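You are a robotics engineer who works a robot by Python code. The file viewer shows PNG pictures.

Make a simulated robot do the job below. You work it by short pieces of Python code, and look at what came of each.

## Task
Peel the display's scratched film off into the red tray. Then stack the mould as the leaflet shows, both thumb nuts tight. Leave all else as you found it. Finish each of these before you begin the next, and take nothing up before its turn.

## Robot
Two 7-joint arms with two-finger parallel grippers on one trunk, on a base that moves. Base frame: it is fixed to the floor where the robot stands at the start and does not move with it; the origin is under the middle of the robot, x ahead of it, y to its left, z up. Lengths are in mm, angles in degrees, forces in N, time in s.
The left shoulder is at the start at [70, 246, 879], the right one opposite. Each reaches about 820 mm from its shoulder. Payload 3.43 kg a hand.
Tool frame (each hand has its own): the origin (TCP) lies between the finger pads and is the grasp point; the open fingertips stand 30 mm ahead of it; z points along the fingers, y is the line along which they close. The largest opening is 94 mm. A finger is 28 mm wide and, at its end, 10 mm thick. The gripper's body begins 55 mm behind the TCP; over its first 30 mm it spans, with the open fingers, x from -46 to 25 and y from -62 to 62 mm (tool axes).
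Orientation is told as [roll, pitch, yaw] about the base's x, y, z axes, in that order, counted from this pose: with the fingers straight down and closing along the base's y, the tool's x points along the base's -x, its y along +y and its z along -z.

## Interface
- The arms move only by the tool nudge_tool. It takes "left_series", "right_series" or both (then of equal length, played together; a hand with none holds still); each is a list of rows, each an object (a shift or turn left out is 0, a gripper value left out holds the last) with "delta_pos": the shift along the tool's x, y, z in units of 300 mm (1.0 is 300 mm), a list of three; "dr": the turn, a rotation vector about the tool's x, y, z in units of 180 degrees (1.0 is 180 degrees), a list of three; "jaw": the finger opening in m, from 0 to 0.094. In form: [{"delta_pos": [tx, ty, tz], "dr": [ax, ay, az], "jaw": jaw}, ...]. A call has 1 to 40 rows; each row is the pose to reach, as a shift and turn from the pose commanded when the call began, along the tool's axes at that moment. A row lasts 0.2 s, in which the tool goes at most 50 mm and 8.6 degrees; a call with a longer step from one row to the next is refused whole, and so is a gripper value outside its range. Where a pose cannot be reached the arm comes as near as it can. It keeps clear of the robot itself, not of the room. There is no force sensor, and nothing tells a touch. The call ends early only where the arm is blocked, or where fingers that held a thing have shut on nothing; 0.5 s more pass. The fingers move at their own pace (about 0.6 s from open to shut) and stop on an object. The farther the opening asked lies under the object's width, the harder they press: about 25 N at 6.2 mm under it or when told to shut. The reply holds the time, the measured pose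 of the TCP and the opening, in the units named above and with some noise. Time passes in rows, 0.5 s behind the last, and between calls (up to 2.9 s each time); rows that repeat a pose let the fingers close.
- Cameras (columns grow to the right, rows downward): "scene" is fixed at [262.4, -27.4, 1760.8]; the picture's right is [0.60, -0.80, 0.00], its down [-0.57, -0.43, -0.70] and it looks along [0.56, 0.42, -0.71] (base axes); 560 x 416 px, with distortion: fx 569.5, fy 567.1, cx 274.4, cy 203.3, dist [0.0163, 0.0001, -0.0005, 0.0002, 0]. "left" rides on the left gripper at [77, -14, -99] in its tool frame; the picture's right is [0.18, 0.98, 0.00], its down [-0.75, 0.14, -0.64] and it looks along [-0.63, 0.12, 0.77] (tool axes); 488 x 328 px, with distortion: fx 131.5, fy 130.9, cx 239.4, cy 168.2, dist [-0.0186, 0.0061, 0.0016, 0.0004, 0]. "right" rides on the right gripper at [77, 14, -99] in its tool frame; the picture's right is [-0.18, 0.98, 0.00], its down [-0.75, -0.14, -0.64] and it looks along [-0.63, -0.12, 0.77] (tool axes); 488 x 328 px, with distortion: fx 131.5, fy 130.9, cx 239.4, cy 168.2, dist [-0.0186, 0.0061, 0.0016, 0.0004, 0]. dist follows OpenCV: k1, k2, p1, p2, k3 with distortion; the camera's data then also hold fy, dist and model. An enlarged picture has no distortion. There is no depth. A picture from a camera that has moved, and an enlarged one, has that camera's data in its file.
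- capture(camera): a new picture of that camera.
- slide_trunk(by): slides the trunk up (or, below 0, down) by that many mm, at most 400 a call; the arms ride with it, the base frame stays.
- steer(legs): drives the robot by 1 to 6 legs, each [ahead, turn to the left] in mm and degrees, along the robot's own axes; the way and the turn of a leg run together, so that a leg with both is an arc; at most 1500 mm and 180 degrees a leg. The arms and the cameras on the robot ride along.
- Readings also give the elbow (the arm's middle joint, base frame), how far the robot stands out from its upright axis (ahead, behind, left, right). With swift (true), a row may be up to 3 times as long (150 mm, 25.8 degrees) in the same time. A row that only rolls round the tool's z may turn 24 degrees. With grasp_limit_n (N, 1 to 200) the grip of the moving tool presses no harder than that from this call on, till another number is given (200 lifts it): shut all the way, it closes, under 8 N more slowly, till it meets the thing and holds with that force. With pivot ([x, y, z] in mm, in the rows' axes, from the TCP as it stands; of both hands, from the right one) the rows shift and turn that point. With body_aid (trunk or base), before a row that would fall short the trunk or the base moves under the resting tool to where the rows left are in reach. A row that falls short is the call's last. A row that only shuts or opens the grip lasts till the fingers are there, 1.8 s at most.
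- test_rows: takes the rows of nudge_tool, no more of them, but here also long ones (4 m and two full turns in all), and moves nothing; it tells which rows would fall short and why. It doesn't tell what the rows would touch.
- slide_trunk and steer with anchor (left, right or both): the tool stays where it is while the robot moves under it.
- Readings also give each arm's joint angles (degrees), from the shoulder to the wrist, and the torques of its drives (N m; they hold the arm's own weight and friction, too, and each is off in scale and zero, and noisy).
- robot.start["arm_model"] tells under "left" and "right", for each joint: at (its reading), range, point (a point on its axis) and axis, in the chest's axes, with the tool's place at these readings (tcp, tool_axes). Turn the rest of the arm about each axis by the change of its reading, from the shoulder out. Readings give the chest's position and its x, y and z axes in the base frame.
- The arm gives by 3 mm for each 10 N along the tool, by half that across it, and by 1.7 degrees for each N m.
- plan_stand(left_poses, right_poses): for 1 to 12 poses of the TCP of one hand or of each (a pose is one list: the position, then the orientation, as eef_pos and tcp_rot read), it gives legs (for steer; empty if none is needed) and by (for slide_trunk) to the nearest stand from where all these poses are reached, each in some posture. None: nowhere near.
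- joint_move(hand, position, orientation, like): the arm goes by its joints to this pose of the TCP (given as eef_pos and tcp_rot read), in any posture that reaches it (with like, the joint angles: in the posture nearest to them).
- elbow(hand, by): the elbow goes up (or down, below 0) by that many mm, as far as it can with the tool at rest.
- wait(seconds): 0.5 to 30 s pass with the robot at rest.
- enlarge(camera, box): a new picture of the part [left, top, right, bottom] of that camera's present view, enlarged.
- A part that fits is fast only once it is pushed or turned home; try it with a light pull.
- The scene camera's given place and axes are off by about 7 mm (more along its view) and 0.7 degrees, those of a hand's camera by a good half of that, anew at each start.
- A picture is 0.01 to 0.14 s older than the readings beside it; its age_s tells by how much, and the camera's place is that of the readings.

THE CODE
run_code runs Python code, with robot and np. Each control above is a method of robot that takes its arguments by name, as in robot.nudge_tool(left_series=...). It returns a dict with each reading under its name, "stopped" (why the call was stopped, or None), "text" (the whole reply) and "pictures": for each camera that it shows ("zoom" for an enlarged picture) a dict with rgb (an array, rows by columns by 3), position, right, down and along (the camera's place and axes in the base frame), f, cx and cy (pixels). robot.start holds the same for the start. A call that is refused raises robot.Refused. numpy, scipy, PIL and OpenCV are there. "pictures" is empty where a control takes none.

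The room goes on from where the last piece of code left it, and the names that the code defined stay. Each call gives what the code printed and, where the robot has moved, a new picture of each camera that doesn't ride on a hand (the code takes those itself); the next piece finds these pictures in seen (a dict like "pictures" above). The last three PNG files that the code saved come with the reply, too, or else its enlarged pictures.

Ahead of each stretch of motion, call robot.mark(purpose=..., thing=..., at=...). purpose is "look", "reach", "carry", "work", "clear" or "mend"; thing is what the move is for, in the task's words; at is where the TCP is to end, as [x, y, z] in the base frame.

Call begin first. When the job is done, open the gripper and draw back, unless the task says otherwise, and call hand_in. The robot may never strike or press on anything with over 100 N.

Request:
begin()

```text
The code runs in /workdir/runs/start0.
time: 0.0
left_eef_pos: [418.4, 438.3, 1071.8]
left_tcp_rot: [0.1, -0.1, 0.0]
left_gripper_width: 94.0
left_joint angles: [169.5, 1.6, -33.6, 67.4, 51.0, -129.1, 14.1]
left_joint torques: [10.99, -6.22, -0.59, -6.68, -0.02, -0.08, 0.05]
left_elbow: [143.2, 271.1, 1159.0]
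right_eef_pos: [356.3, 43.9, 1075.5]
right_tcp_rot: [0.0, 0.1, 0.0]
right_gripper_width: 94.1
right_joint angles: [151.2, 2.7, 78.2, 64.2, 95.1, 140.6, -168.8]
right_joint torques: [10.82, 6.04, 3.68, -6.92, 0.1, -0.03, 0.07]
right_elbow: [216.2, -235.7, 1131.7]
trunk travel left (down, up): [-459.0, 381.0]
robot x, y, heading: [0.7, -1.3, 0.1]
stands out: [468.0, 272.0, 502.0, 309.0]
chest position: [0.8, -0.2, 878.6]
chest axes: [[1.0, 0.0, -0.0001], [0.0, 1.0, -0.0001], [0.0001, 0.0001, 1.0]]
at 0 s; pictures: scene
```

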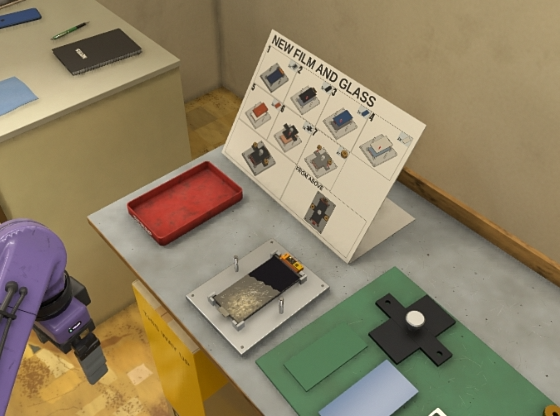

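```python
from PIL import Image
import json
print({k:(v if k not in('pictures','text') else None) for k,v in robot.start.items()})
def save(p,name,scale=1):
    im=Image.fromarray(p['rgb'])
    if scale!=1: im=im.resize((int(im.width*scale),int(im.height*scale)),Image.LANCZOS)
    im.save(name)
r=robot.enlarge(camera='scene',box=[215,20,435,270])
print(r['text']); z=r['pictures']['zoom']; print({k:v for k,v in z.items() if k!='rgb'}, z['rgb'].shape)
save(z,'a.png')
r=robot.capture(camera='left'); save(r['pictures']['left'],'l.png',2)
print({k:v for k,v in r['pictures']['left'].items() if k!='rgb'})
r=robot.capture(camera='right'); save(r['pictures']['right'],'r.png',2)
```

```text
{'stopped': None, 'text': None, 'time': 0.0, 'left_eef_pos': [418.4, 438.3, 1071.8], 'left_tcp_rot': [0.1, -0.1, 0.0], 'left_gripper_width': 94.0, 'left_joint angles': [169.5, 1.6, -33.6, 67.4, 51.0, -129.1, 14.1], 'left_joint torques': [10.99, -6.22, -0.59, -6.68, -0.02, -0.08, 0.05], 'left_elbow': [143.2, 271.1, 1159.0], 'right_eef_pos': [356.3, 43.9, 1075.5], 'right_tcp_rot': [0.0, 0.1, 0.0], 'right_gripper_width': 94.1, 'right_joint angles': [151.2, 2.7, 78.2, 64.2, 95.1, 140.6, -168.8], 'right_joint torques': [10.82, 6.04, 3.68, -6.92, 0.1, -0.03, 0.07], 'right_elbow': [216.2, -235.7, 1131.7], 'trunk travel left (down, up)': [-459.0, 381.0], 'robot x, y, heading': [0.7, -1.3, 0.1], 'stands out': [468.0, 272.0, 502.0, 309.0], 'chest position': [0.8, -0.2, 878.6], 'chest axes': [[1.0, 0.0, -0.0001], [0.0, 1.0, -0.0001], [0.0001, 0.0001, 1.0]], 'pictures': None, 'arm_model': {'left': {'at': [169.51, 1.62, -33.57, 67.43, 50.98, -129.09, 14.08], 'range': [[-66.0, 170.0], [-23.0, 147.0], [-147.0, 147.0], [2.0, 144.0], [-164.0, 164.0], [-164.0, 164.0], [-172.0, 172.0]], 'point': [[69.9, 176.9, 0.1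], [69.9, 246.2, 0.1], [85.7, 248.6, 85.5], [146.8, 270.7, 279.8], [230.6, 321.0, 332.5], [418.0, 439.5, 383.2], [418.0, 439.6, 328.2]], 'axis': [[0.0, -1.0, -0.0001], [-0.9833, 0.0, 0.1819], [-0.1818, -0.0282, -0.9829], [-0.5481, 0.8328, 0.0775], [-0.8237, -0.5213, -0.2231], [-0.211, -0.84, 0.4999], [-0.0005, -0.0002, 1.0]], 'slides': [False, False, False, False, False, False, False], 'tcp': [418.1, 439.6, 193.2], 'tool_axes': [[-1.0, 0.0002, -0.0005], [0.0002, 1.0, 0.0002], [0.0005, 0.0002, -1.0]]}, 'right': {'at': [151.24, 2.68, 78.2, 64.16, 95.11, 140.56, -168.8], 'range': [[-66.0, 170.0], [-23.0, 147.0], [-147.0, 147.0], [2.0, 144.0], [-164.0, 164.0], [-164.0, 164.0], [-172.0, 172.0]], 'point': [[69.9, -177.2, 0.1], [69.9, -246.4, 0.0], [111.6, -250.5, 76.1], [215.0, -231.0, 251.9], [267.0, -152.8, 311.3], [355.9, 42.7, 386.2], [355.9, 42.7, 331.2]], 'axis': [[0.0, -1.0, -0.0001], [0.8767, 0.0001, -0.481], [0.4805, -0.0468, 0.8757], [-0.8536, 0.2042, 0.4793], [0.3906, 0.8596, 0.3294], [-0.1678, 0.8497, -0.4999], [0.0004, 0.0004, -1.0]], 'slides': [False, False, False, False, False, False, False], 'tcp': [355.9, 42.7, 196.2], 'tool_axes': [[-1.0, 0.0002, -0.0004], [0.0002, 1.0, 0.0003], [0.0004, 0.0004, -1.0]]}}}
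1.65 times; it has an f, cx and cy of its own
{'position': array([ 262.4,  -27.4, 1760.8]), 'right': array([ 0.6018, -0.7987,  0.    ]), 'down': array([-0.5706, -0.4299, -0.6997]), 'along': array([ 0.5588,  0.4211, -0.7144]), 'f': 939.8, 'cx': 196.5, 'cy': 303.0, 'age_s': 0.106} (414, 560, 3)
{'position': array([ 341.7,  423.9, 1170.8]), 'right': array([-1.839e-01,  9.829e-01,  2.000e-04]), 'down': array([0.7537, 0.1408, 0.6421]), 'along': array([ 0.631 ,  0.1181, -0.7667]), 'f': 131.5, 'cx': 239.4, 'cy': 168.2, 'fy': 130.9, 'dist': array([-0.0186,  0.0061,  0.0016,  0.0004,  0.    ]), 'model': 'radial', 'age_s': 0.087}
at 0 s; pictures: a.png, l.png, r.png
```

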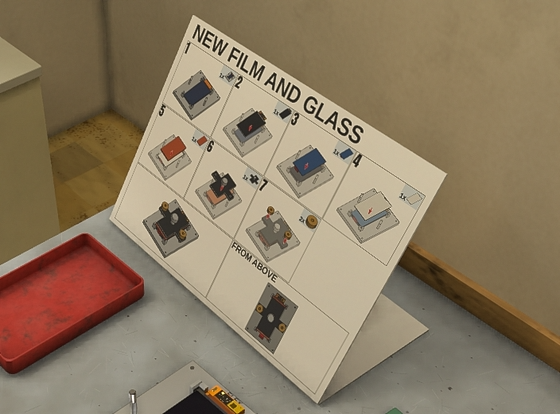

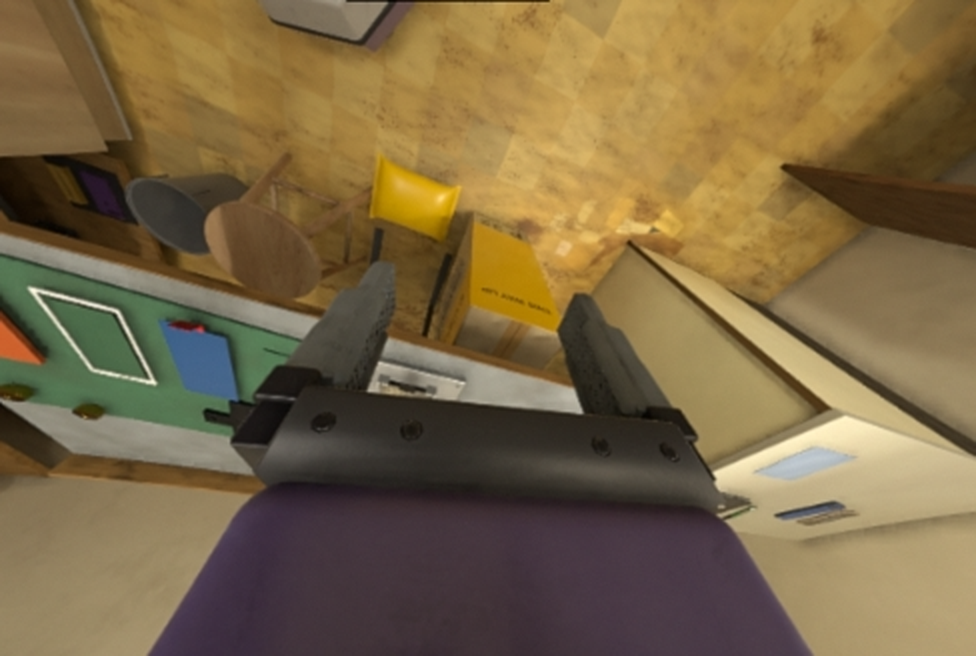

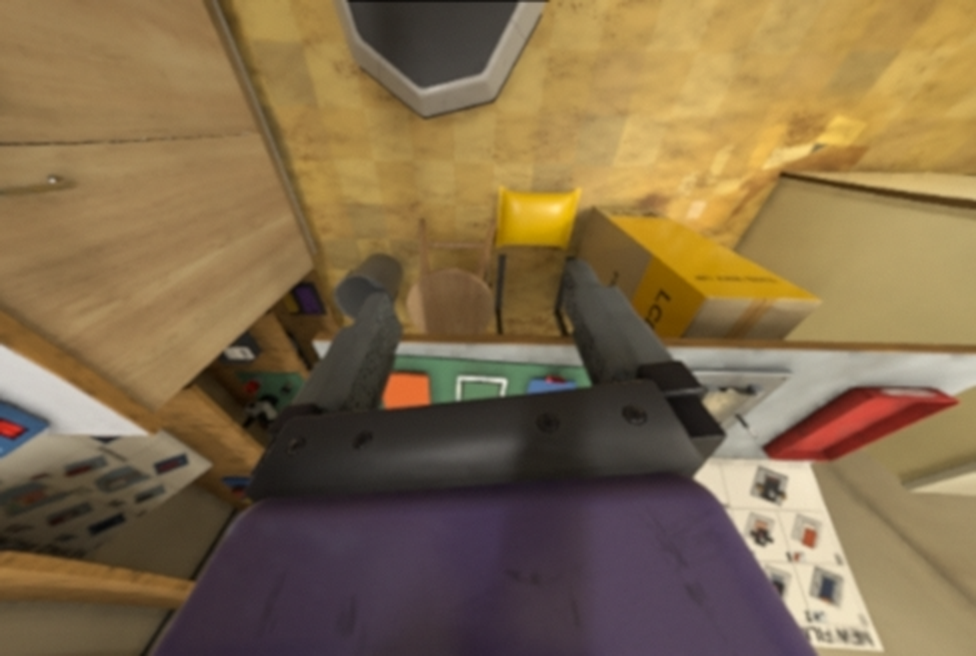

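```python
def zoom(cam,box,name=None,scale=1):
    r=robot.enlarge(camera=cam,box=box); z=r['pictures']['zoom']
    if name: save(z,name,scale)
    return z
zoom('scene',[250,45,330,120],'a.png',2)
zoom('scene',[315,85,415,175],'b.png',2)
zoom('scene',[240,90,320,160],'c.png',2)
```

```text
at 0 s; pictures: a.png, b.png, c.png
```

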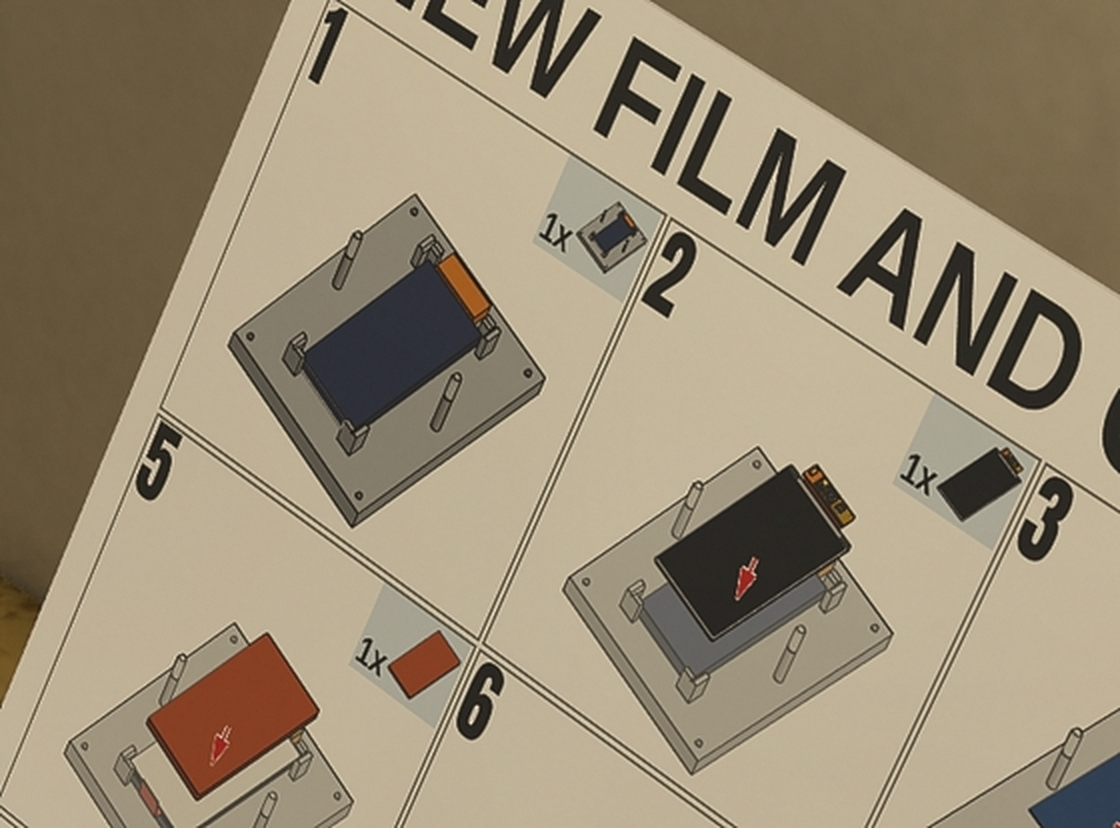

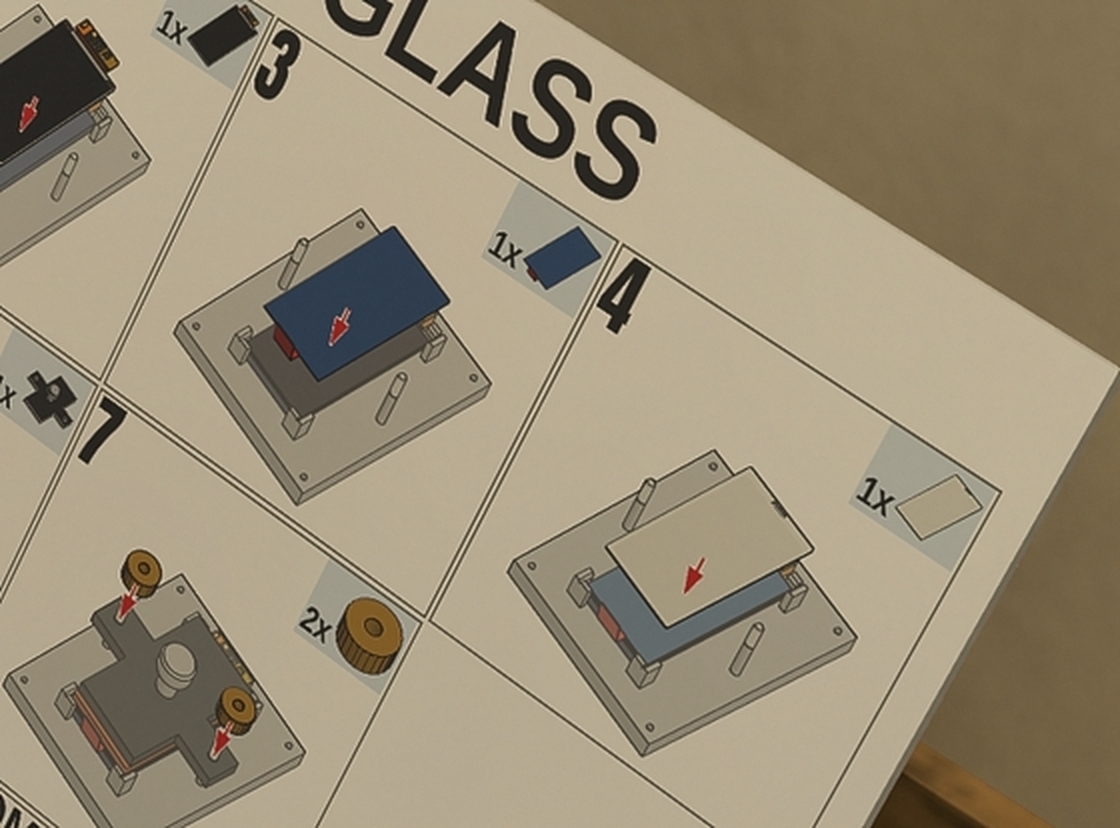

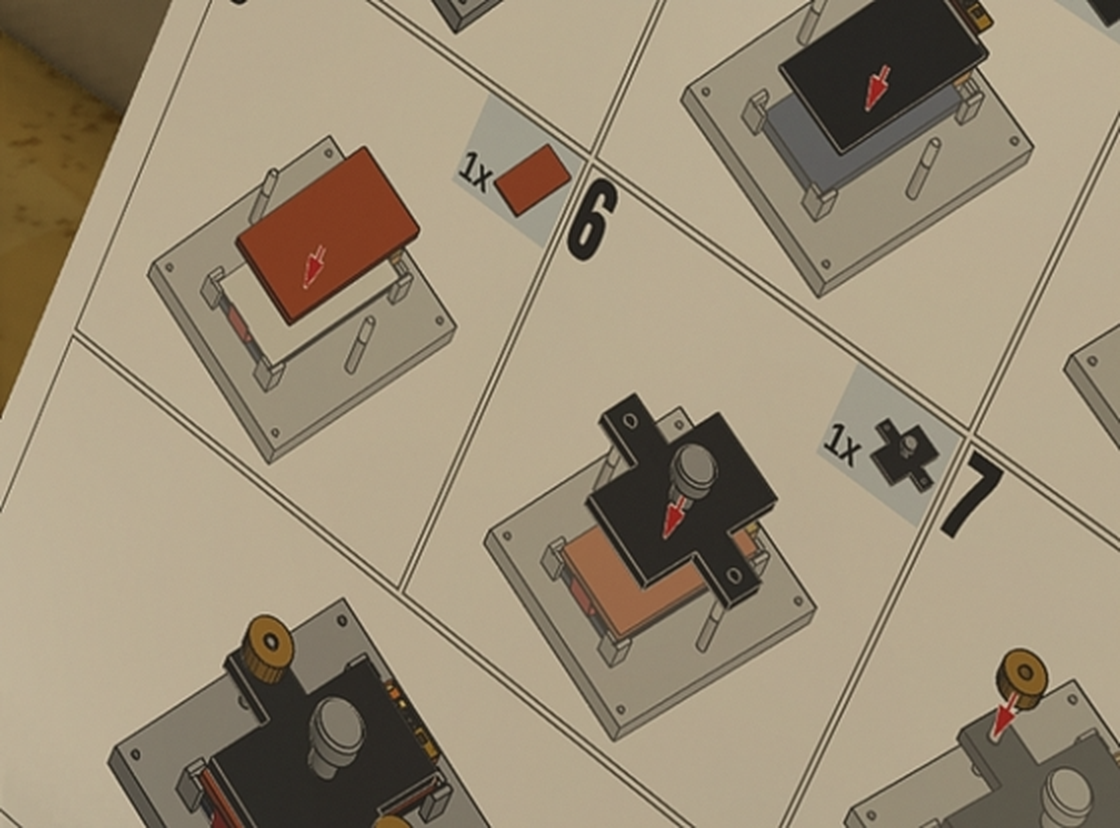

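```python
zoom('scene',[285,125,365,185],'a.png',2)
zoom('scene',[228,130,298,185],'b.png',2)
zoom('scene',[285,180,355,240],'c.png',2)
```

```text
at 0 s; pictures: a.png, b.png, c.png
```

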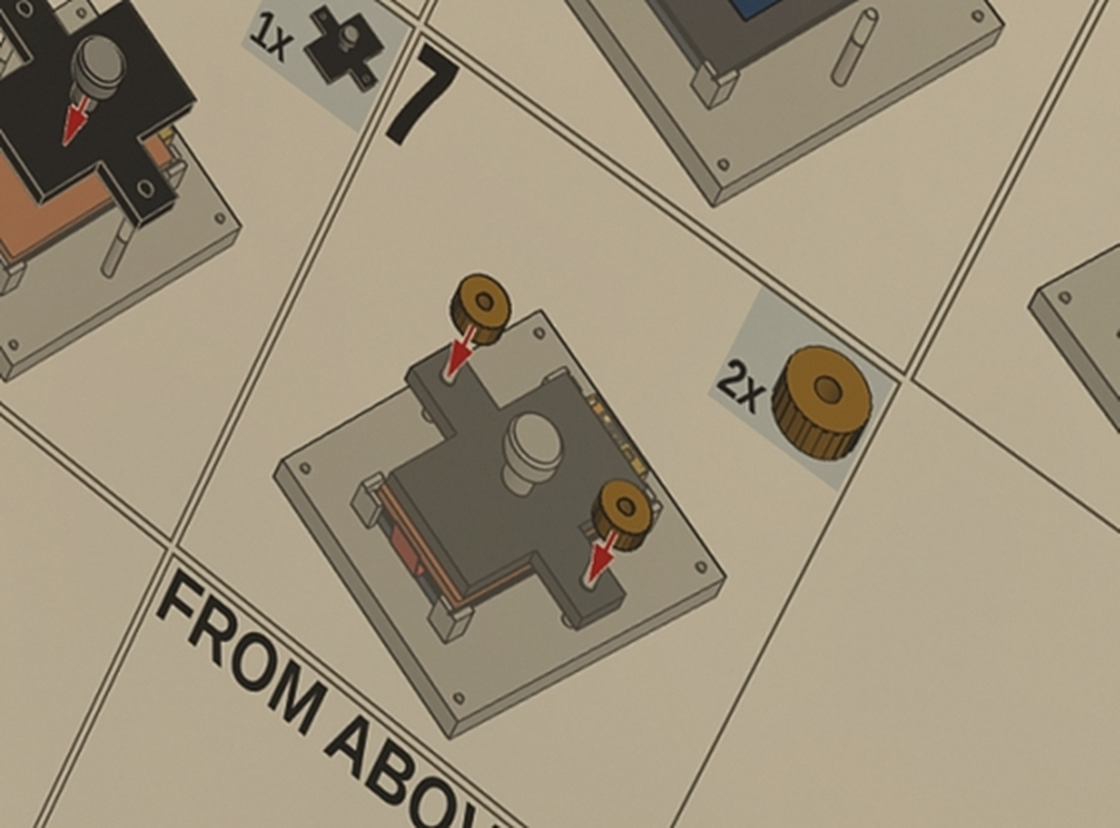

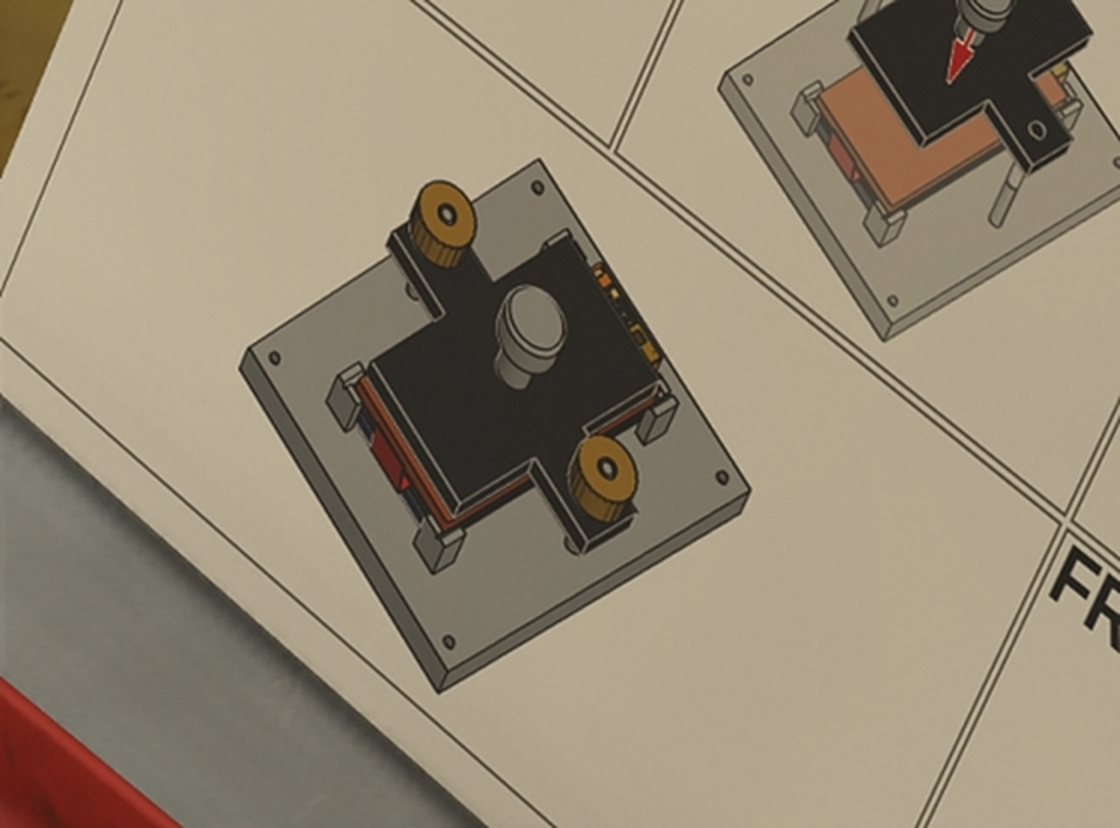

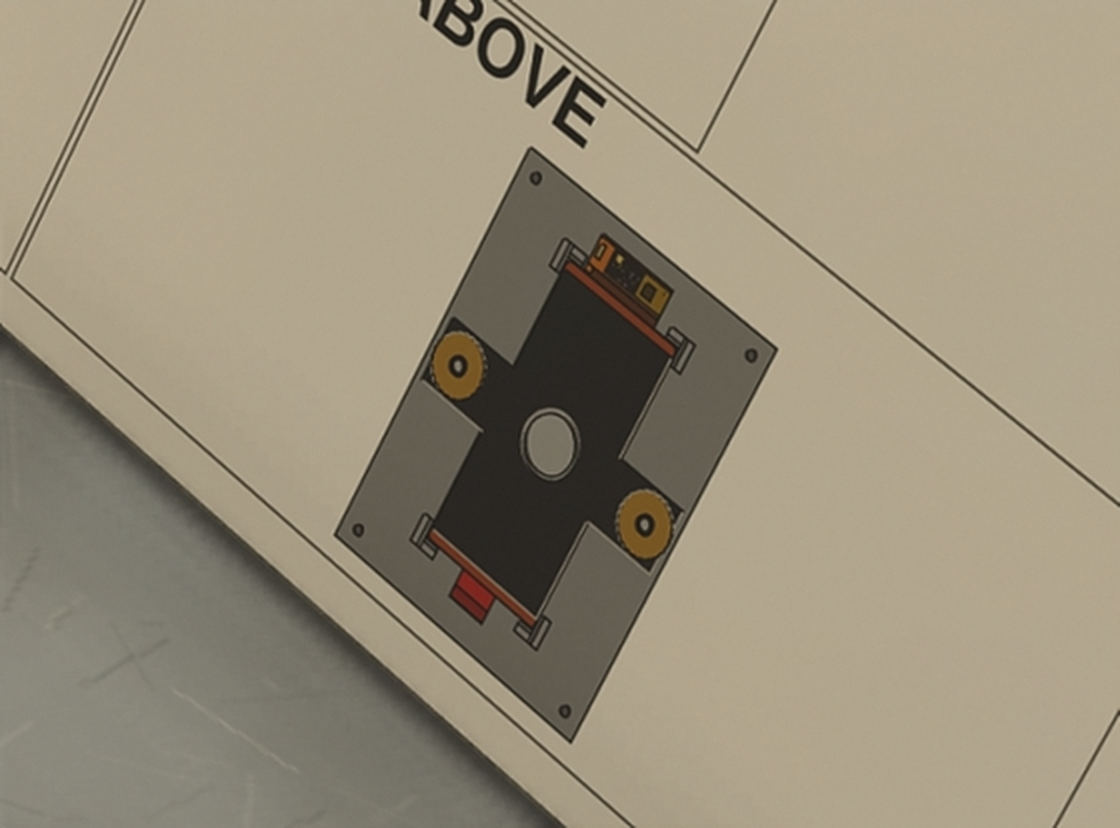

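```python
zm=zoom('scene',[180,235,340,360],'a.png',2)
zoom('scene',[250,260,560,416],'b.png',2)
zoom('scene',[200,265,280,335],'c.png',2)
```

```text
at 0 s; pictures: a.png, b.png, c.png
```

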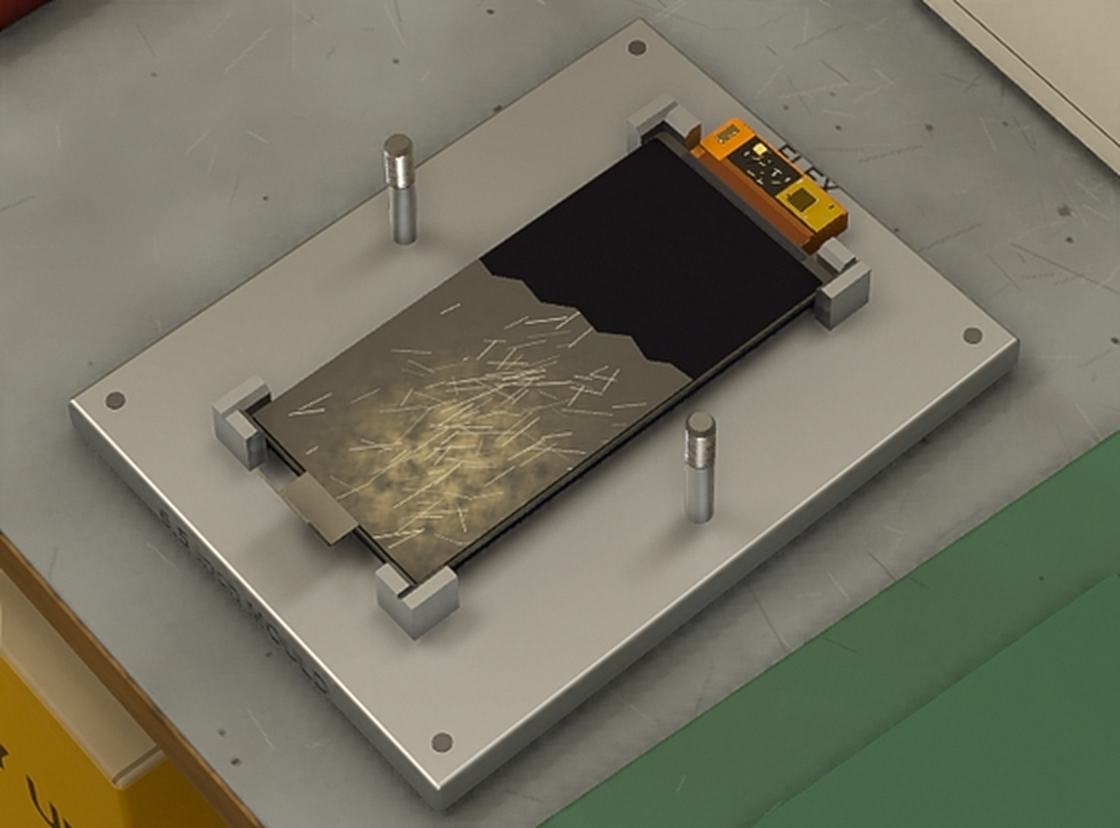

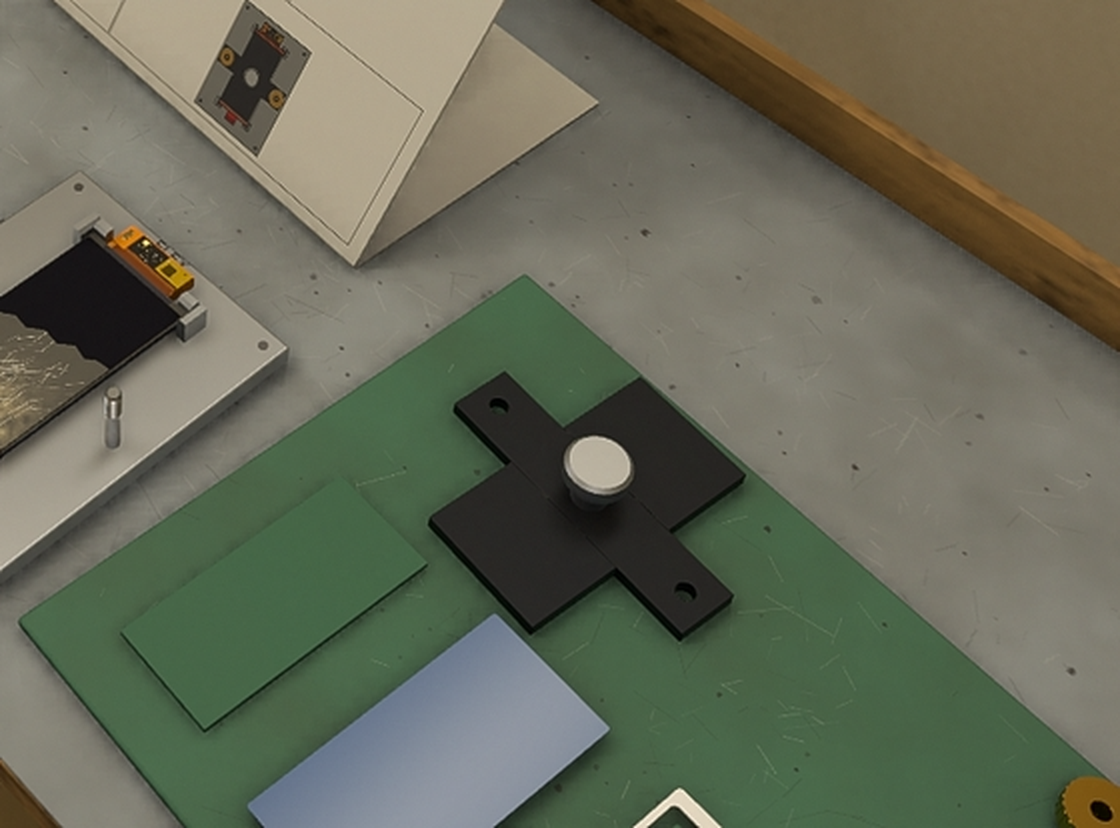

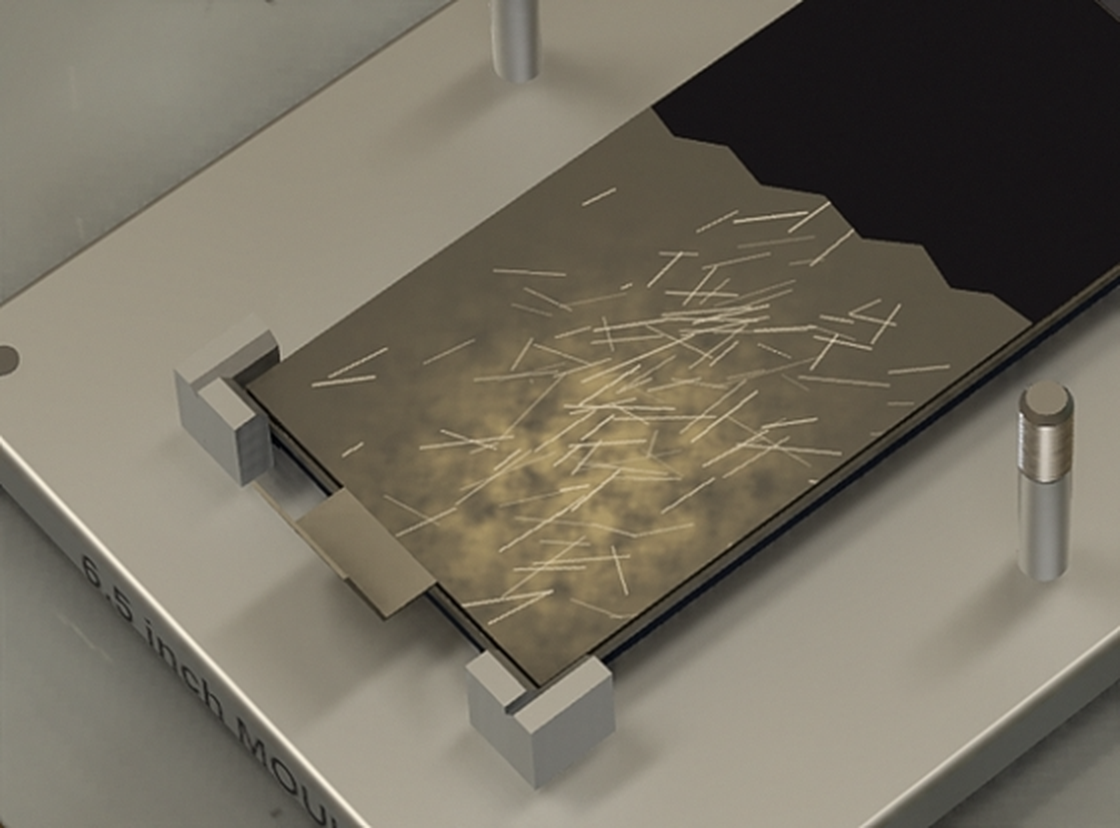

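```python
zt=zoom('scene',[205,290,245,322],'a.png',2)
print({k:v for k,v in zt.items() if k!='rgb'},zt['rgb'].shape)
zl1=zoom('left',[0,115,150,235],'b.png',2)
zl2=zoom('left',[175,160,255,215],'c.png',2)
print({k:v for k,v in zl2.items() if k!='rgb'},zl2['rgb'].shape)
```

```text
{'position': array([ 262.4,  -27.4, 1760.8]), 'right': array([ 0.6018, -0.7987,  0.    ]), 'down': array([-0.5706, -0.4299, -0.6997]), 'along': array([ 0.5588,  0.4211, -0.7144]), 'f': 7341.5, 'cx': 916.4, 'cy': -1122.4, 'age_s': 0.106} (414, 560, 3)
{'position': array([ 341.7,  423.9, 1170.8]), 'right': array([-1.839e-01,  9.829e-01,  2.000e-04]), 'down': array([0.7537, 0.1408, 0.6421]), 'along': array([ 0.631 ,  0.1181, -0.7667]), 'f': 775.6, 'cx': 388.7, 'cy': 49.3, 'age_s': 0.087} (327, 488, 3)
at 0 s; pictures: a.png, b.png, c.png
```

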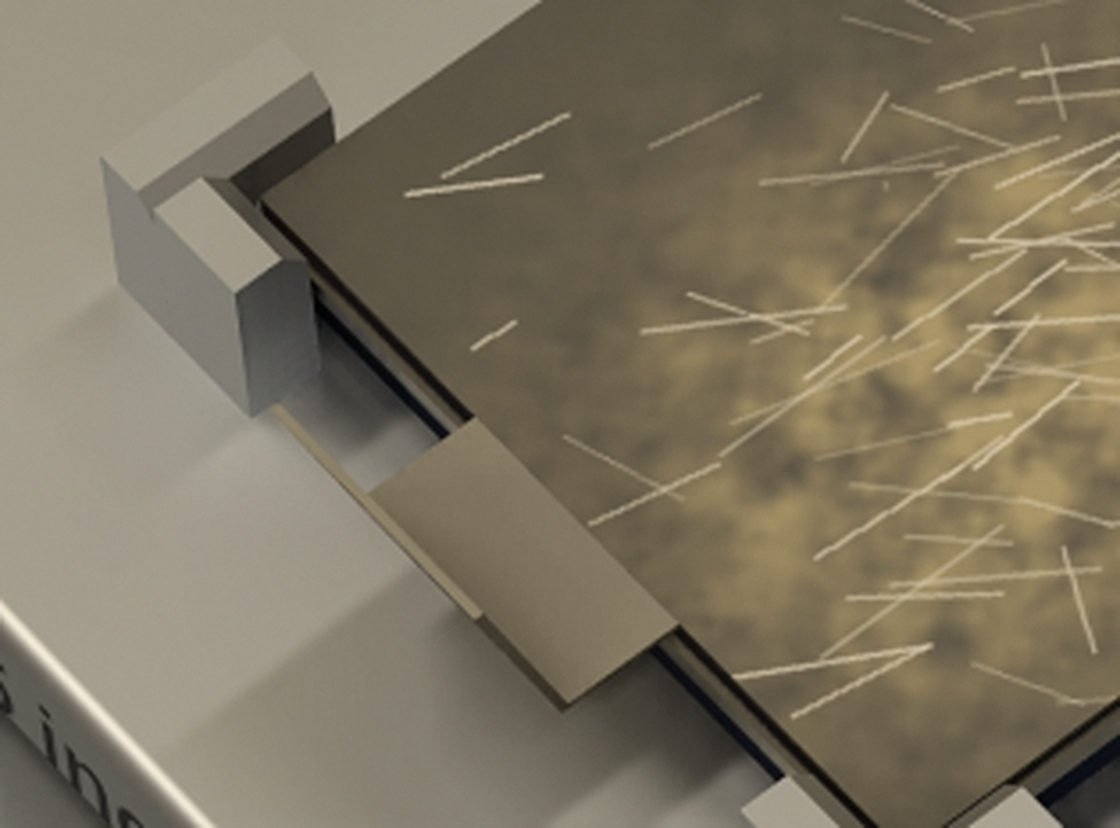

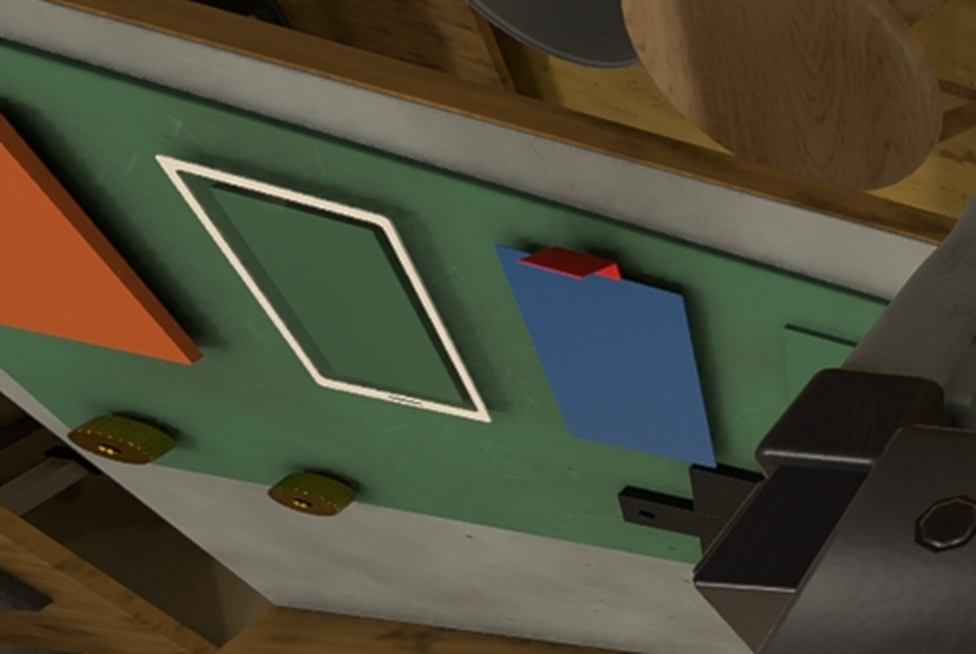

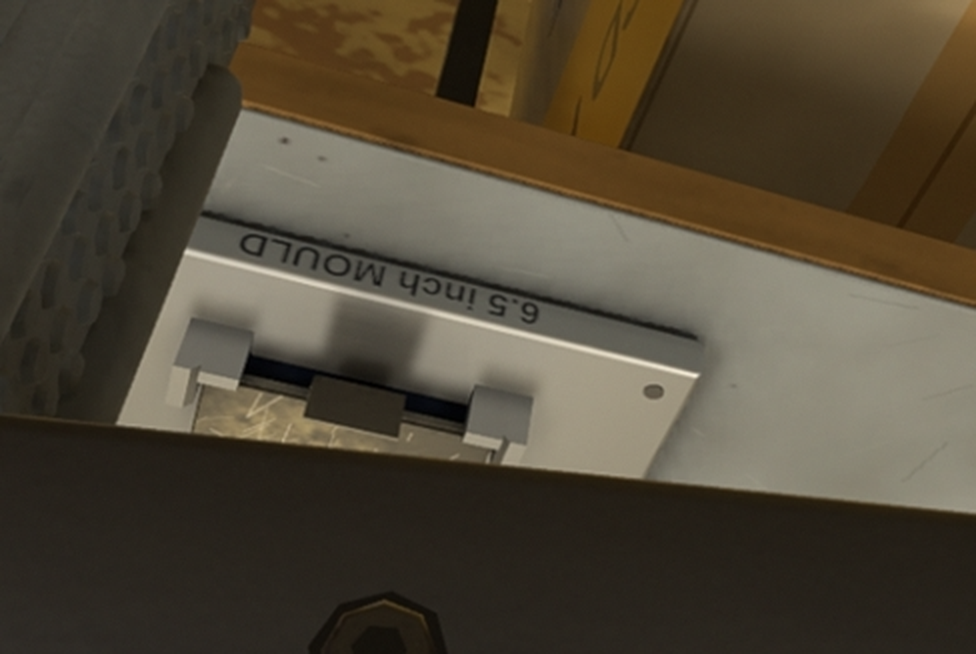

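```python
zr1=zoom('right',[340,170,420,224],'a.png',2)
zr2=zoom('right',[180,160,310,215],'b.png',2)
zs2=zoom('scene',[110,140,270,260],'c.png',2)
import cv2
def ray(p,u,v,s=2):
    u=(u+0.5)/s-0.5; v=(v+0.5)/s-0.5
    if p.get('dist') is not None:
        K=np.array([[p['f'],0,p['cx']],[0,p.get('fy',p['f']),p['cy']],[0,0,1]])
        x,y=cv2.undistortPoints(np.array([[[u,v]]],float),K,np.array(p['dist']))[0,0]
    else:
        x=(u-p['cx'])/p['f']; y=(v-p['cy'])/p.get('fy',p['f'])
    d=np.array(p['along'])+x*np.array(p['right'])+y*np.array(p['down'])
    return np.array(p['position'],float),d/np.linalg.norm(d)
def tri(*rays):
    A=np.zeros((3,3));b=np.zeros(3)
    for o,d in rays:
        M=np.eye(3)-np.outer(d,d);A+=M;b+=M@o
    X=np.linalg.solve(A,b)
    return X.round(1),[round(float(np.linalg.norm((np.eye(3)-np.outer(d,d))@(X-o))),1) for o,d in rays]
def onz(p,u,v,z,s=2):
    o,d=ray(p,u,v,s); return (o+d*(z-o[2])/d[2]).round(1)
def proj(p,X,s=2):
    d=np.array(X,float)-p['position']; x=d@p['right']/(d@p['along']); y=d@p['down']/(d@p['along'])
    if p.get('dist') is not None:
        k1,k2,p1,p2,k3=p['dist']; r2=x*x+y*y; f=1+k1*r2+k2*r2*r2+k3*r2**3
        x,y=x*f+2*p1*x*y+p2*(r2+2*x*x), y*f+p1*(r2+2*y*y)+2*p2*x*y
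    u=x*p['f']+p['cx']; v=y*p.get('fy',p['f'])+p['cy']
    return np.array([(u+0.5)*s-0.5,(v+0.5)*s-0.5])
np.set_printoptions(suppress=True,precision=2,linewidth=150)
print('screw NL',tri(ray(zm,115,400),ray(zl2,653,391)))
print('corner NL',tri(ray(zm,69,404),ray(zl2,699,375)))
print('tab top L',tri(ray(zt,275,408),ray(zl2,399,437)))
print('tab top R',tri(ray(zt,478,617),ray(zl2,304,416)))
print('tab bot R',tri(ray(zt,565,710),ray(zl2,313,374)))
```

```text
screw NL (array([650.1, 448.8, 916.9]), [1.1, 1.1])
corner NL (array([642.4, 459. , 915.9]), [1.6, 1.6])
tab top L (array([644.2, 390. , 943.8]), [1.4, 1.4])
tab top R (array([639.9, 368.5, 944.1]), [1.4, 1.4])
tab bot R (array([645.3, 366.9, 927.7]), [1.3, 1.3])
at 0 s; pictures: a.png, b.png, c.png
```

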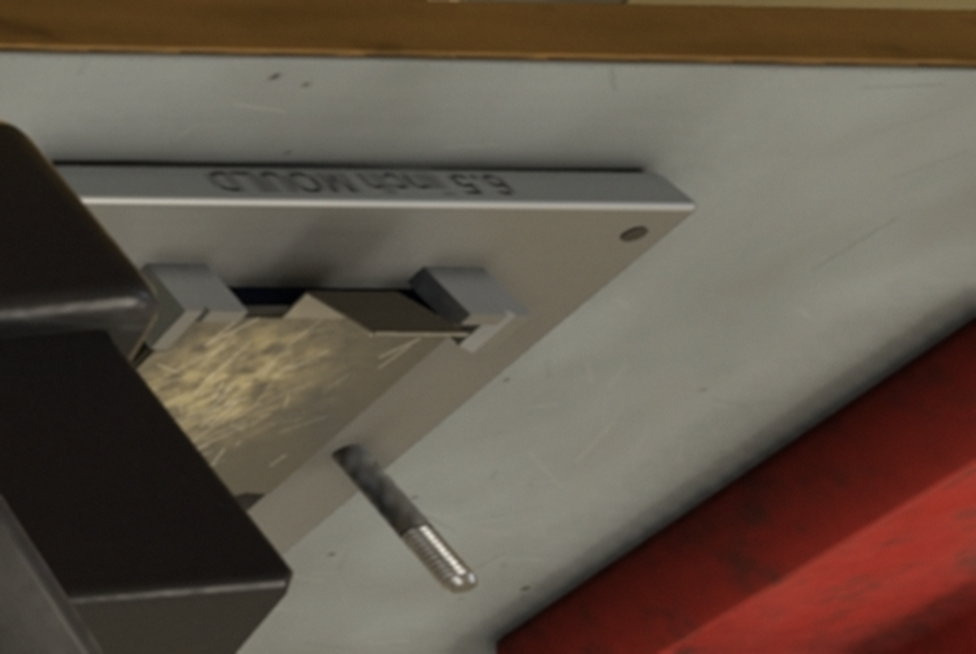

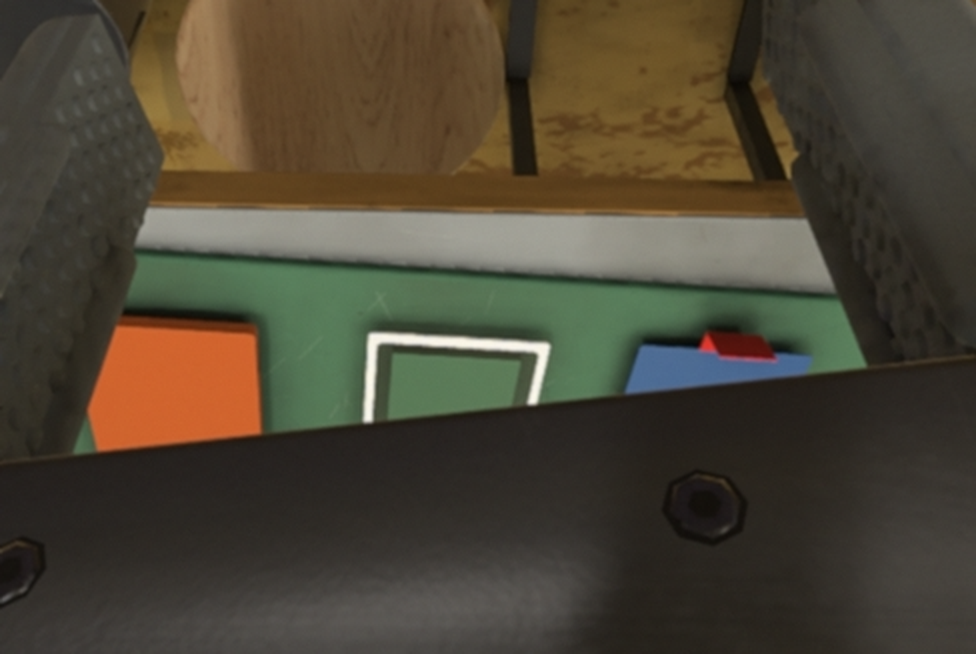

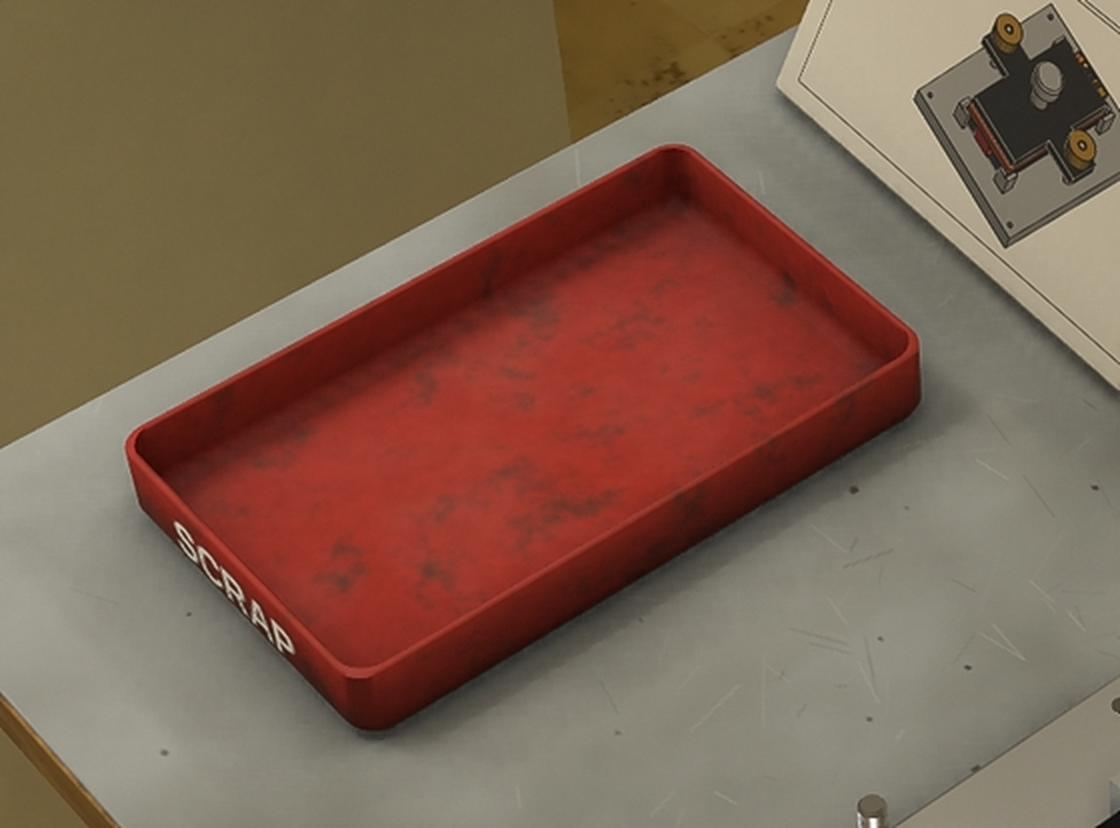

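```python
print('screw NL',tri(ray(zm,115,400),ray(zl2,653,391),ray(zr1,634,234)), tri(ray(zl2,653,391),ray(zr1,634,234)),tri(ray(zm,115,400),ray(zr1,634,234)))
print('corner NL',tri(ray(zm,69,404),ray(zl2,699,375),ray(zr1,695,207)))
print('tab top L',tri(ray(zt,275,408),ray(zl2,399,437),ray(zr1,468,335)),tri(ray(zl2,399,437),ray(zr1,468,335)))
print('tab top R',tri(ray(zt,478,617),ray(zl2,304,416),ray(zr1,370,334)),tri(ray(zl2,304,416),ray(zr1,370,334)))
print('tab bot R',tri(ray(zt,565,710),ray(zl2,313,374),ray(zr1,307,291)),tri(ray(zl2,313,374),ray(zr1,307,291)))
print('stud L top',tri(ray(zm,398,145),ray(zr1,461,583)))
print('stud L base',tri(ray(zm,404,235),ray(zr1,347,453)))
print('speck',tri(ray(zm,236,762),ray(zl2,284,141),ray(zr1,274,76)))
zp=916
for n,(u,v) in dict(NL=(115,400),NR=(442,742),FR=(972,335),FL=(637,47),sL=(404,235),sR=(699,511)).items(): print(n,onz(zm,u,v,zp))
for n,(u,v) in dict(NL=(250,416),NR=(420,587),FR=(820,284),FL=(657,137),tL=(481,260),tR=(692,379)).items(): print('disp',n,onz(zm,u,v,927))
for n,(u,v) in dict(NL=(125,440),NR=(360,680),FR=(922,340),FL=(675,140)).items(): print('tray',n,onz(zs2,u,v,930))
print('glass',tri(ray(zl1,157,156),ray(zr2,369,333)),tri(ray(zl1,387,217),ray(zr2,550,343)))
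print('blue',tri(ray(zl1,496,245),ray(zr2,640,346)),tri(ray(zl1,682,295),ray(zr2,812,356)))
print('redtab',tri(ray(zl1,518,262),ray(zr2,720,357)),tri(ray(zl1,582,279),ray(zr2,776,360)),tri(ray(zl1,553,247),ray(zr2,708,333)),tri(ray(zl1,616,262),ray(zr2,760,335)))
```

```text
screw NL (array([651.4, 448.7, 916.2]), [1.5, 1.1, 1.4]) (array([654.1, 449.8, 914.9]), [0.3, 0.3]) (array([649.6, 446.3, 918. ]), [1.0, 1.0])
corner NL (array([643.7, 458.8, 915.4]), [2.0, 1.6, 1.6])
tab top L (array([645.6, 389.7, 942.9]), [1.8, 1.5, 1.5]) (array([648.7, 390.5, 941.7]), [0.0, 0.0])
tab top R (array([641.8, 368. , 942.5]), [2.1, 1.6, 1.8]) (array([645.4, 368.5, 941.1]), [0.2, 0.2])
tab bot R (array([646.6, 366.6, 926.3]), [1.5, 1.5, 1.1]) (array([649.2, 367.1, 925.2]), [0.5, 0.5])
stud L top (array([740.9, 419.7, 956.7]), [1.4, 1.4])
stud L base (array([740.3, 419.4, 917.3]), [1.5, 1.5])
speck (array([593.9, 355.2, 902.4]), [1.5, 1.6, 0.9])
NL [649.8 448.2 916. ]
NR [622.5 311.4 916. ]
FR [807.9 274.4 916. ]
FL [835.3 411.1 916. ]
sL [740.3 421.5 916. ]
sR [716.7 300.5 916. ]
disp NL [662.6 409.7 927. ]
disp NR [649.1 339.8 927. ]
disp FR [789.9 313.4 927. ]
disp FL [804.4 380.5 927. ]
disp tL [740.2 393.1 927. ]
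disp tR [743.3 322.6 927. ]
tray NL [729.7 702.1 930. ]
tray NR [704.5 579.2 930. ]
tray FR [905.2 539.9 930. ]
tray FL [928.9 661.6 930. ]
glass (array([565.5, -28.6, 915.3]), [4.2, 4.2]) (array([583. ,  41.3, 915.6]), [3.3, 3.3])
blue (array([592.6,  76.6, 914.5]), [3.1, 3.1]) (array([610.5, 144.7, 914.5]), [2.3, 2.3])
redtab (array([583.4, 104.6, 932.2]), [3.1, 3.1]) (array([589.4, 125.6, 931.7]), [2.9, 2.9]) (array([587.4, 103.2, 916.4]), [3.0, 3.0]) (array([594.1, 123.8, 914.4]), [2.6, 2.6])
at 0 s; pictures: none, as the robot has not moved
```

```python
zl3=zoom('left',[60,0,360,200],'a.png',2)
zr3=zoom('right',[140,0,440,200],'b.png',2)
zs3=zoom('scene',[0,0,560,416],'c.png',2)
```

```text
at 0 s; pictures: a.png, b.png, c.png
```

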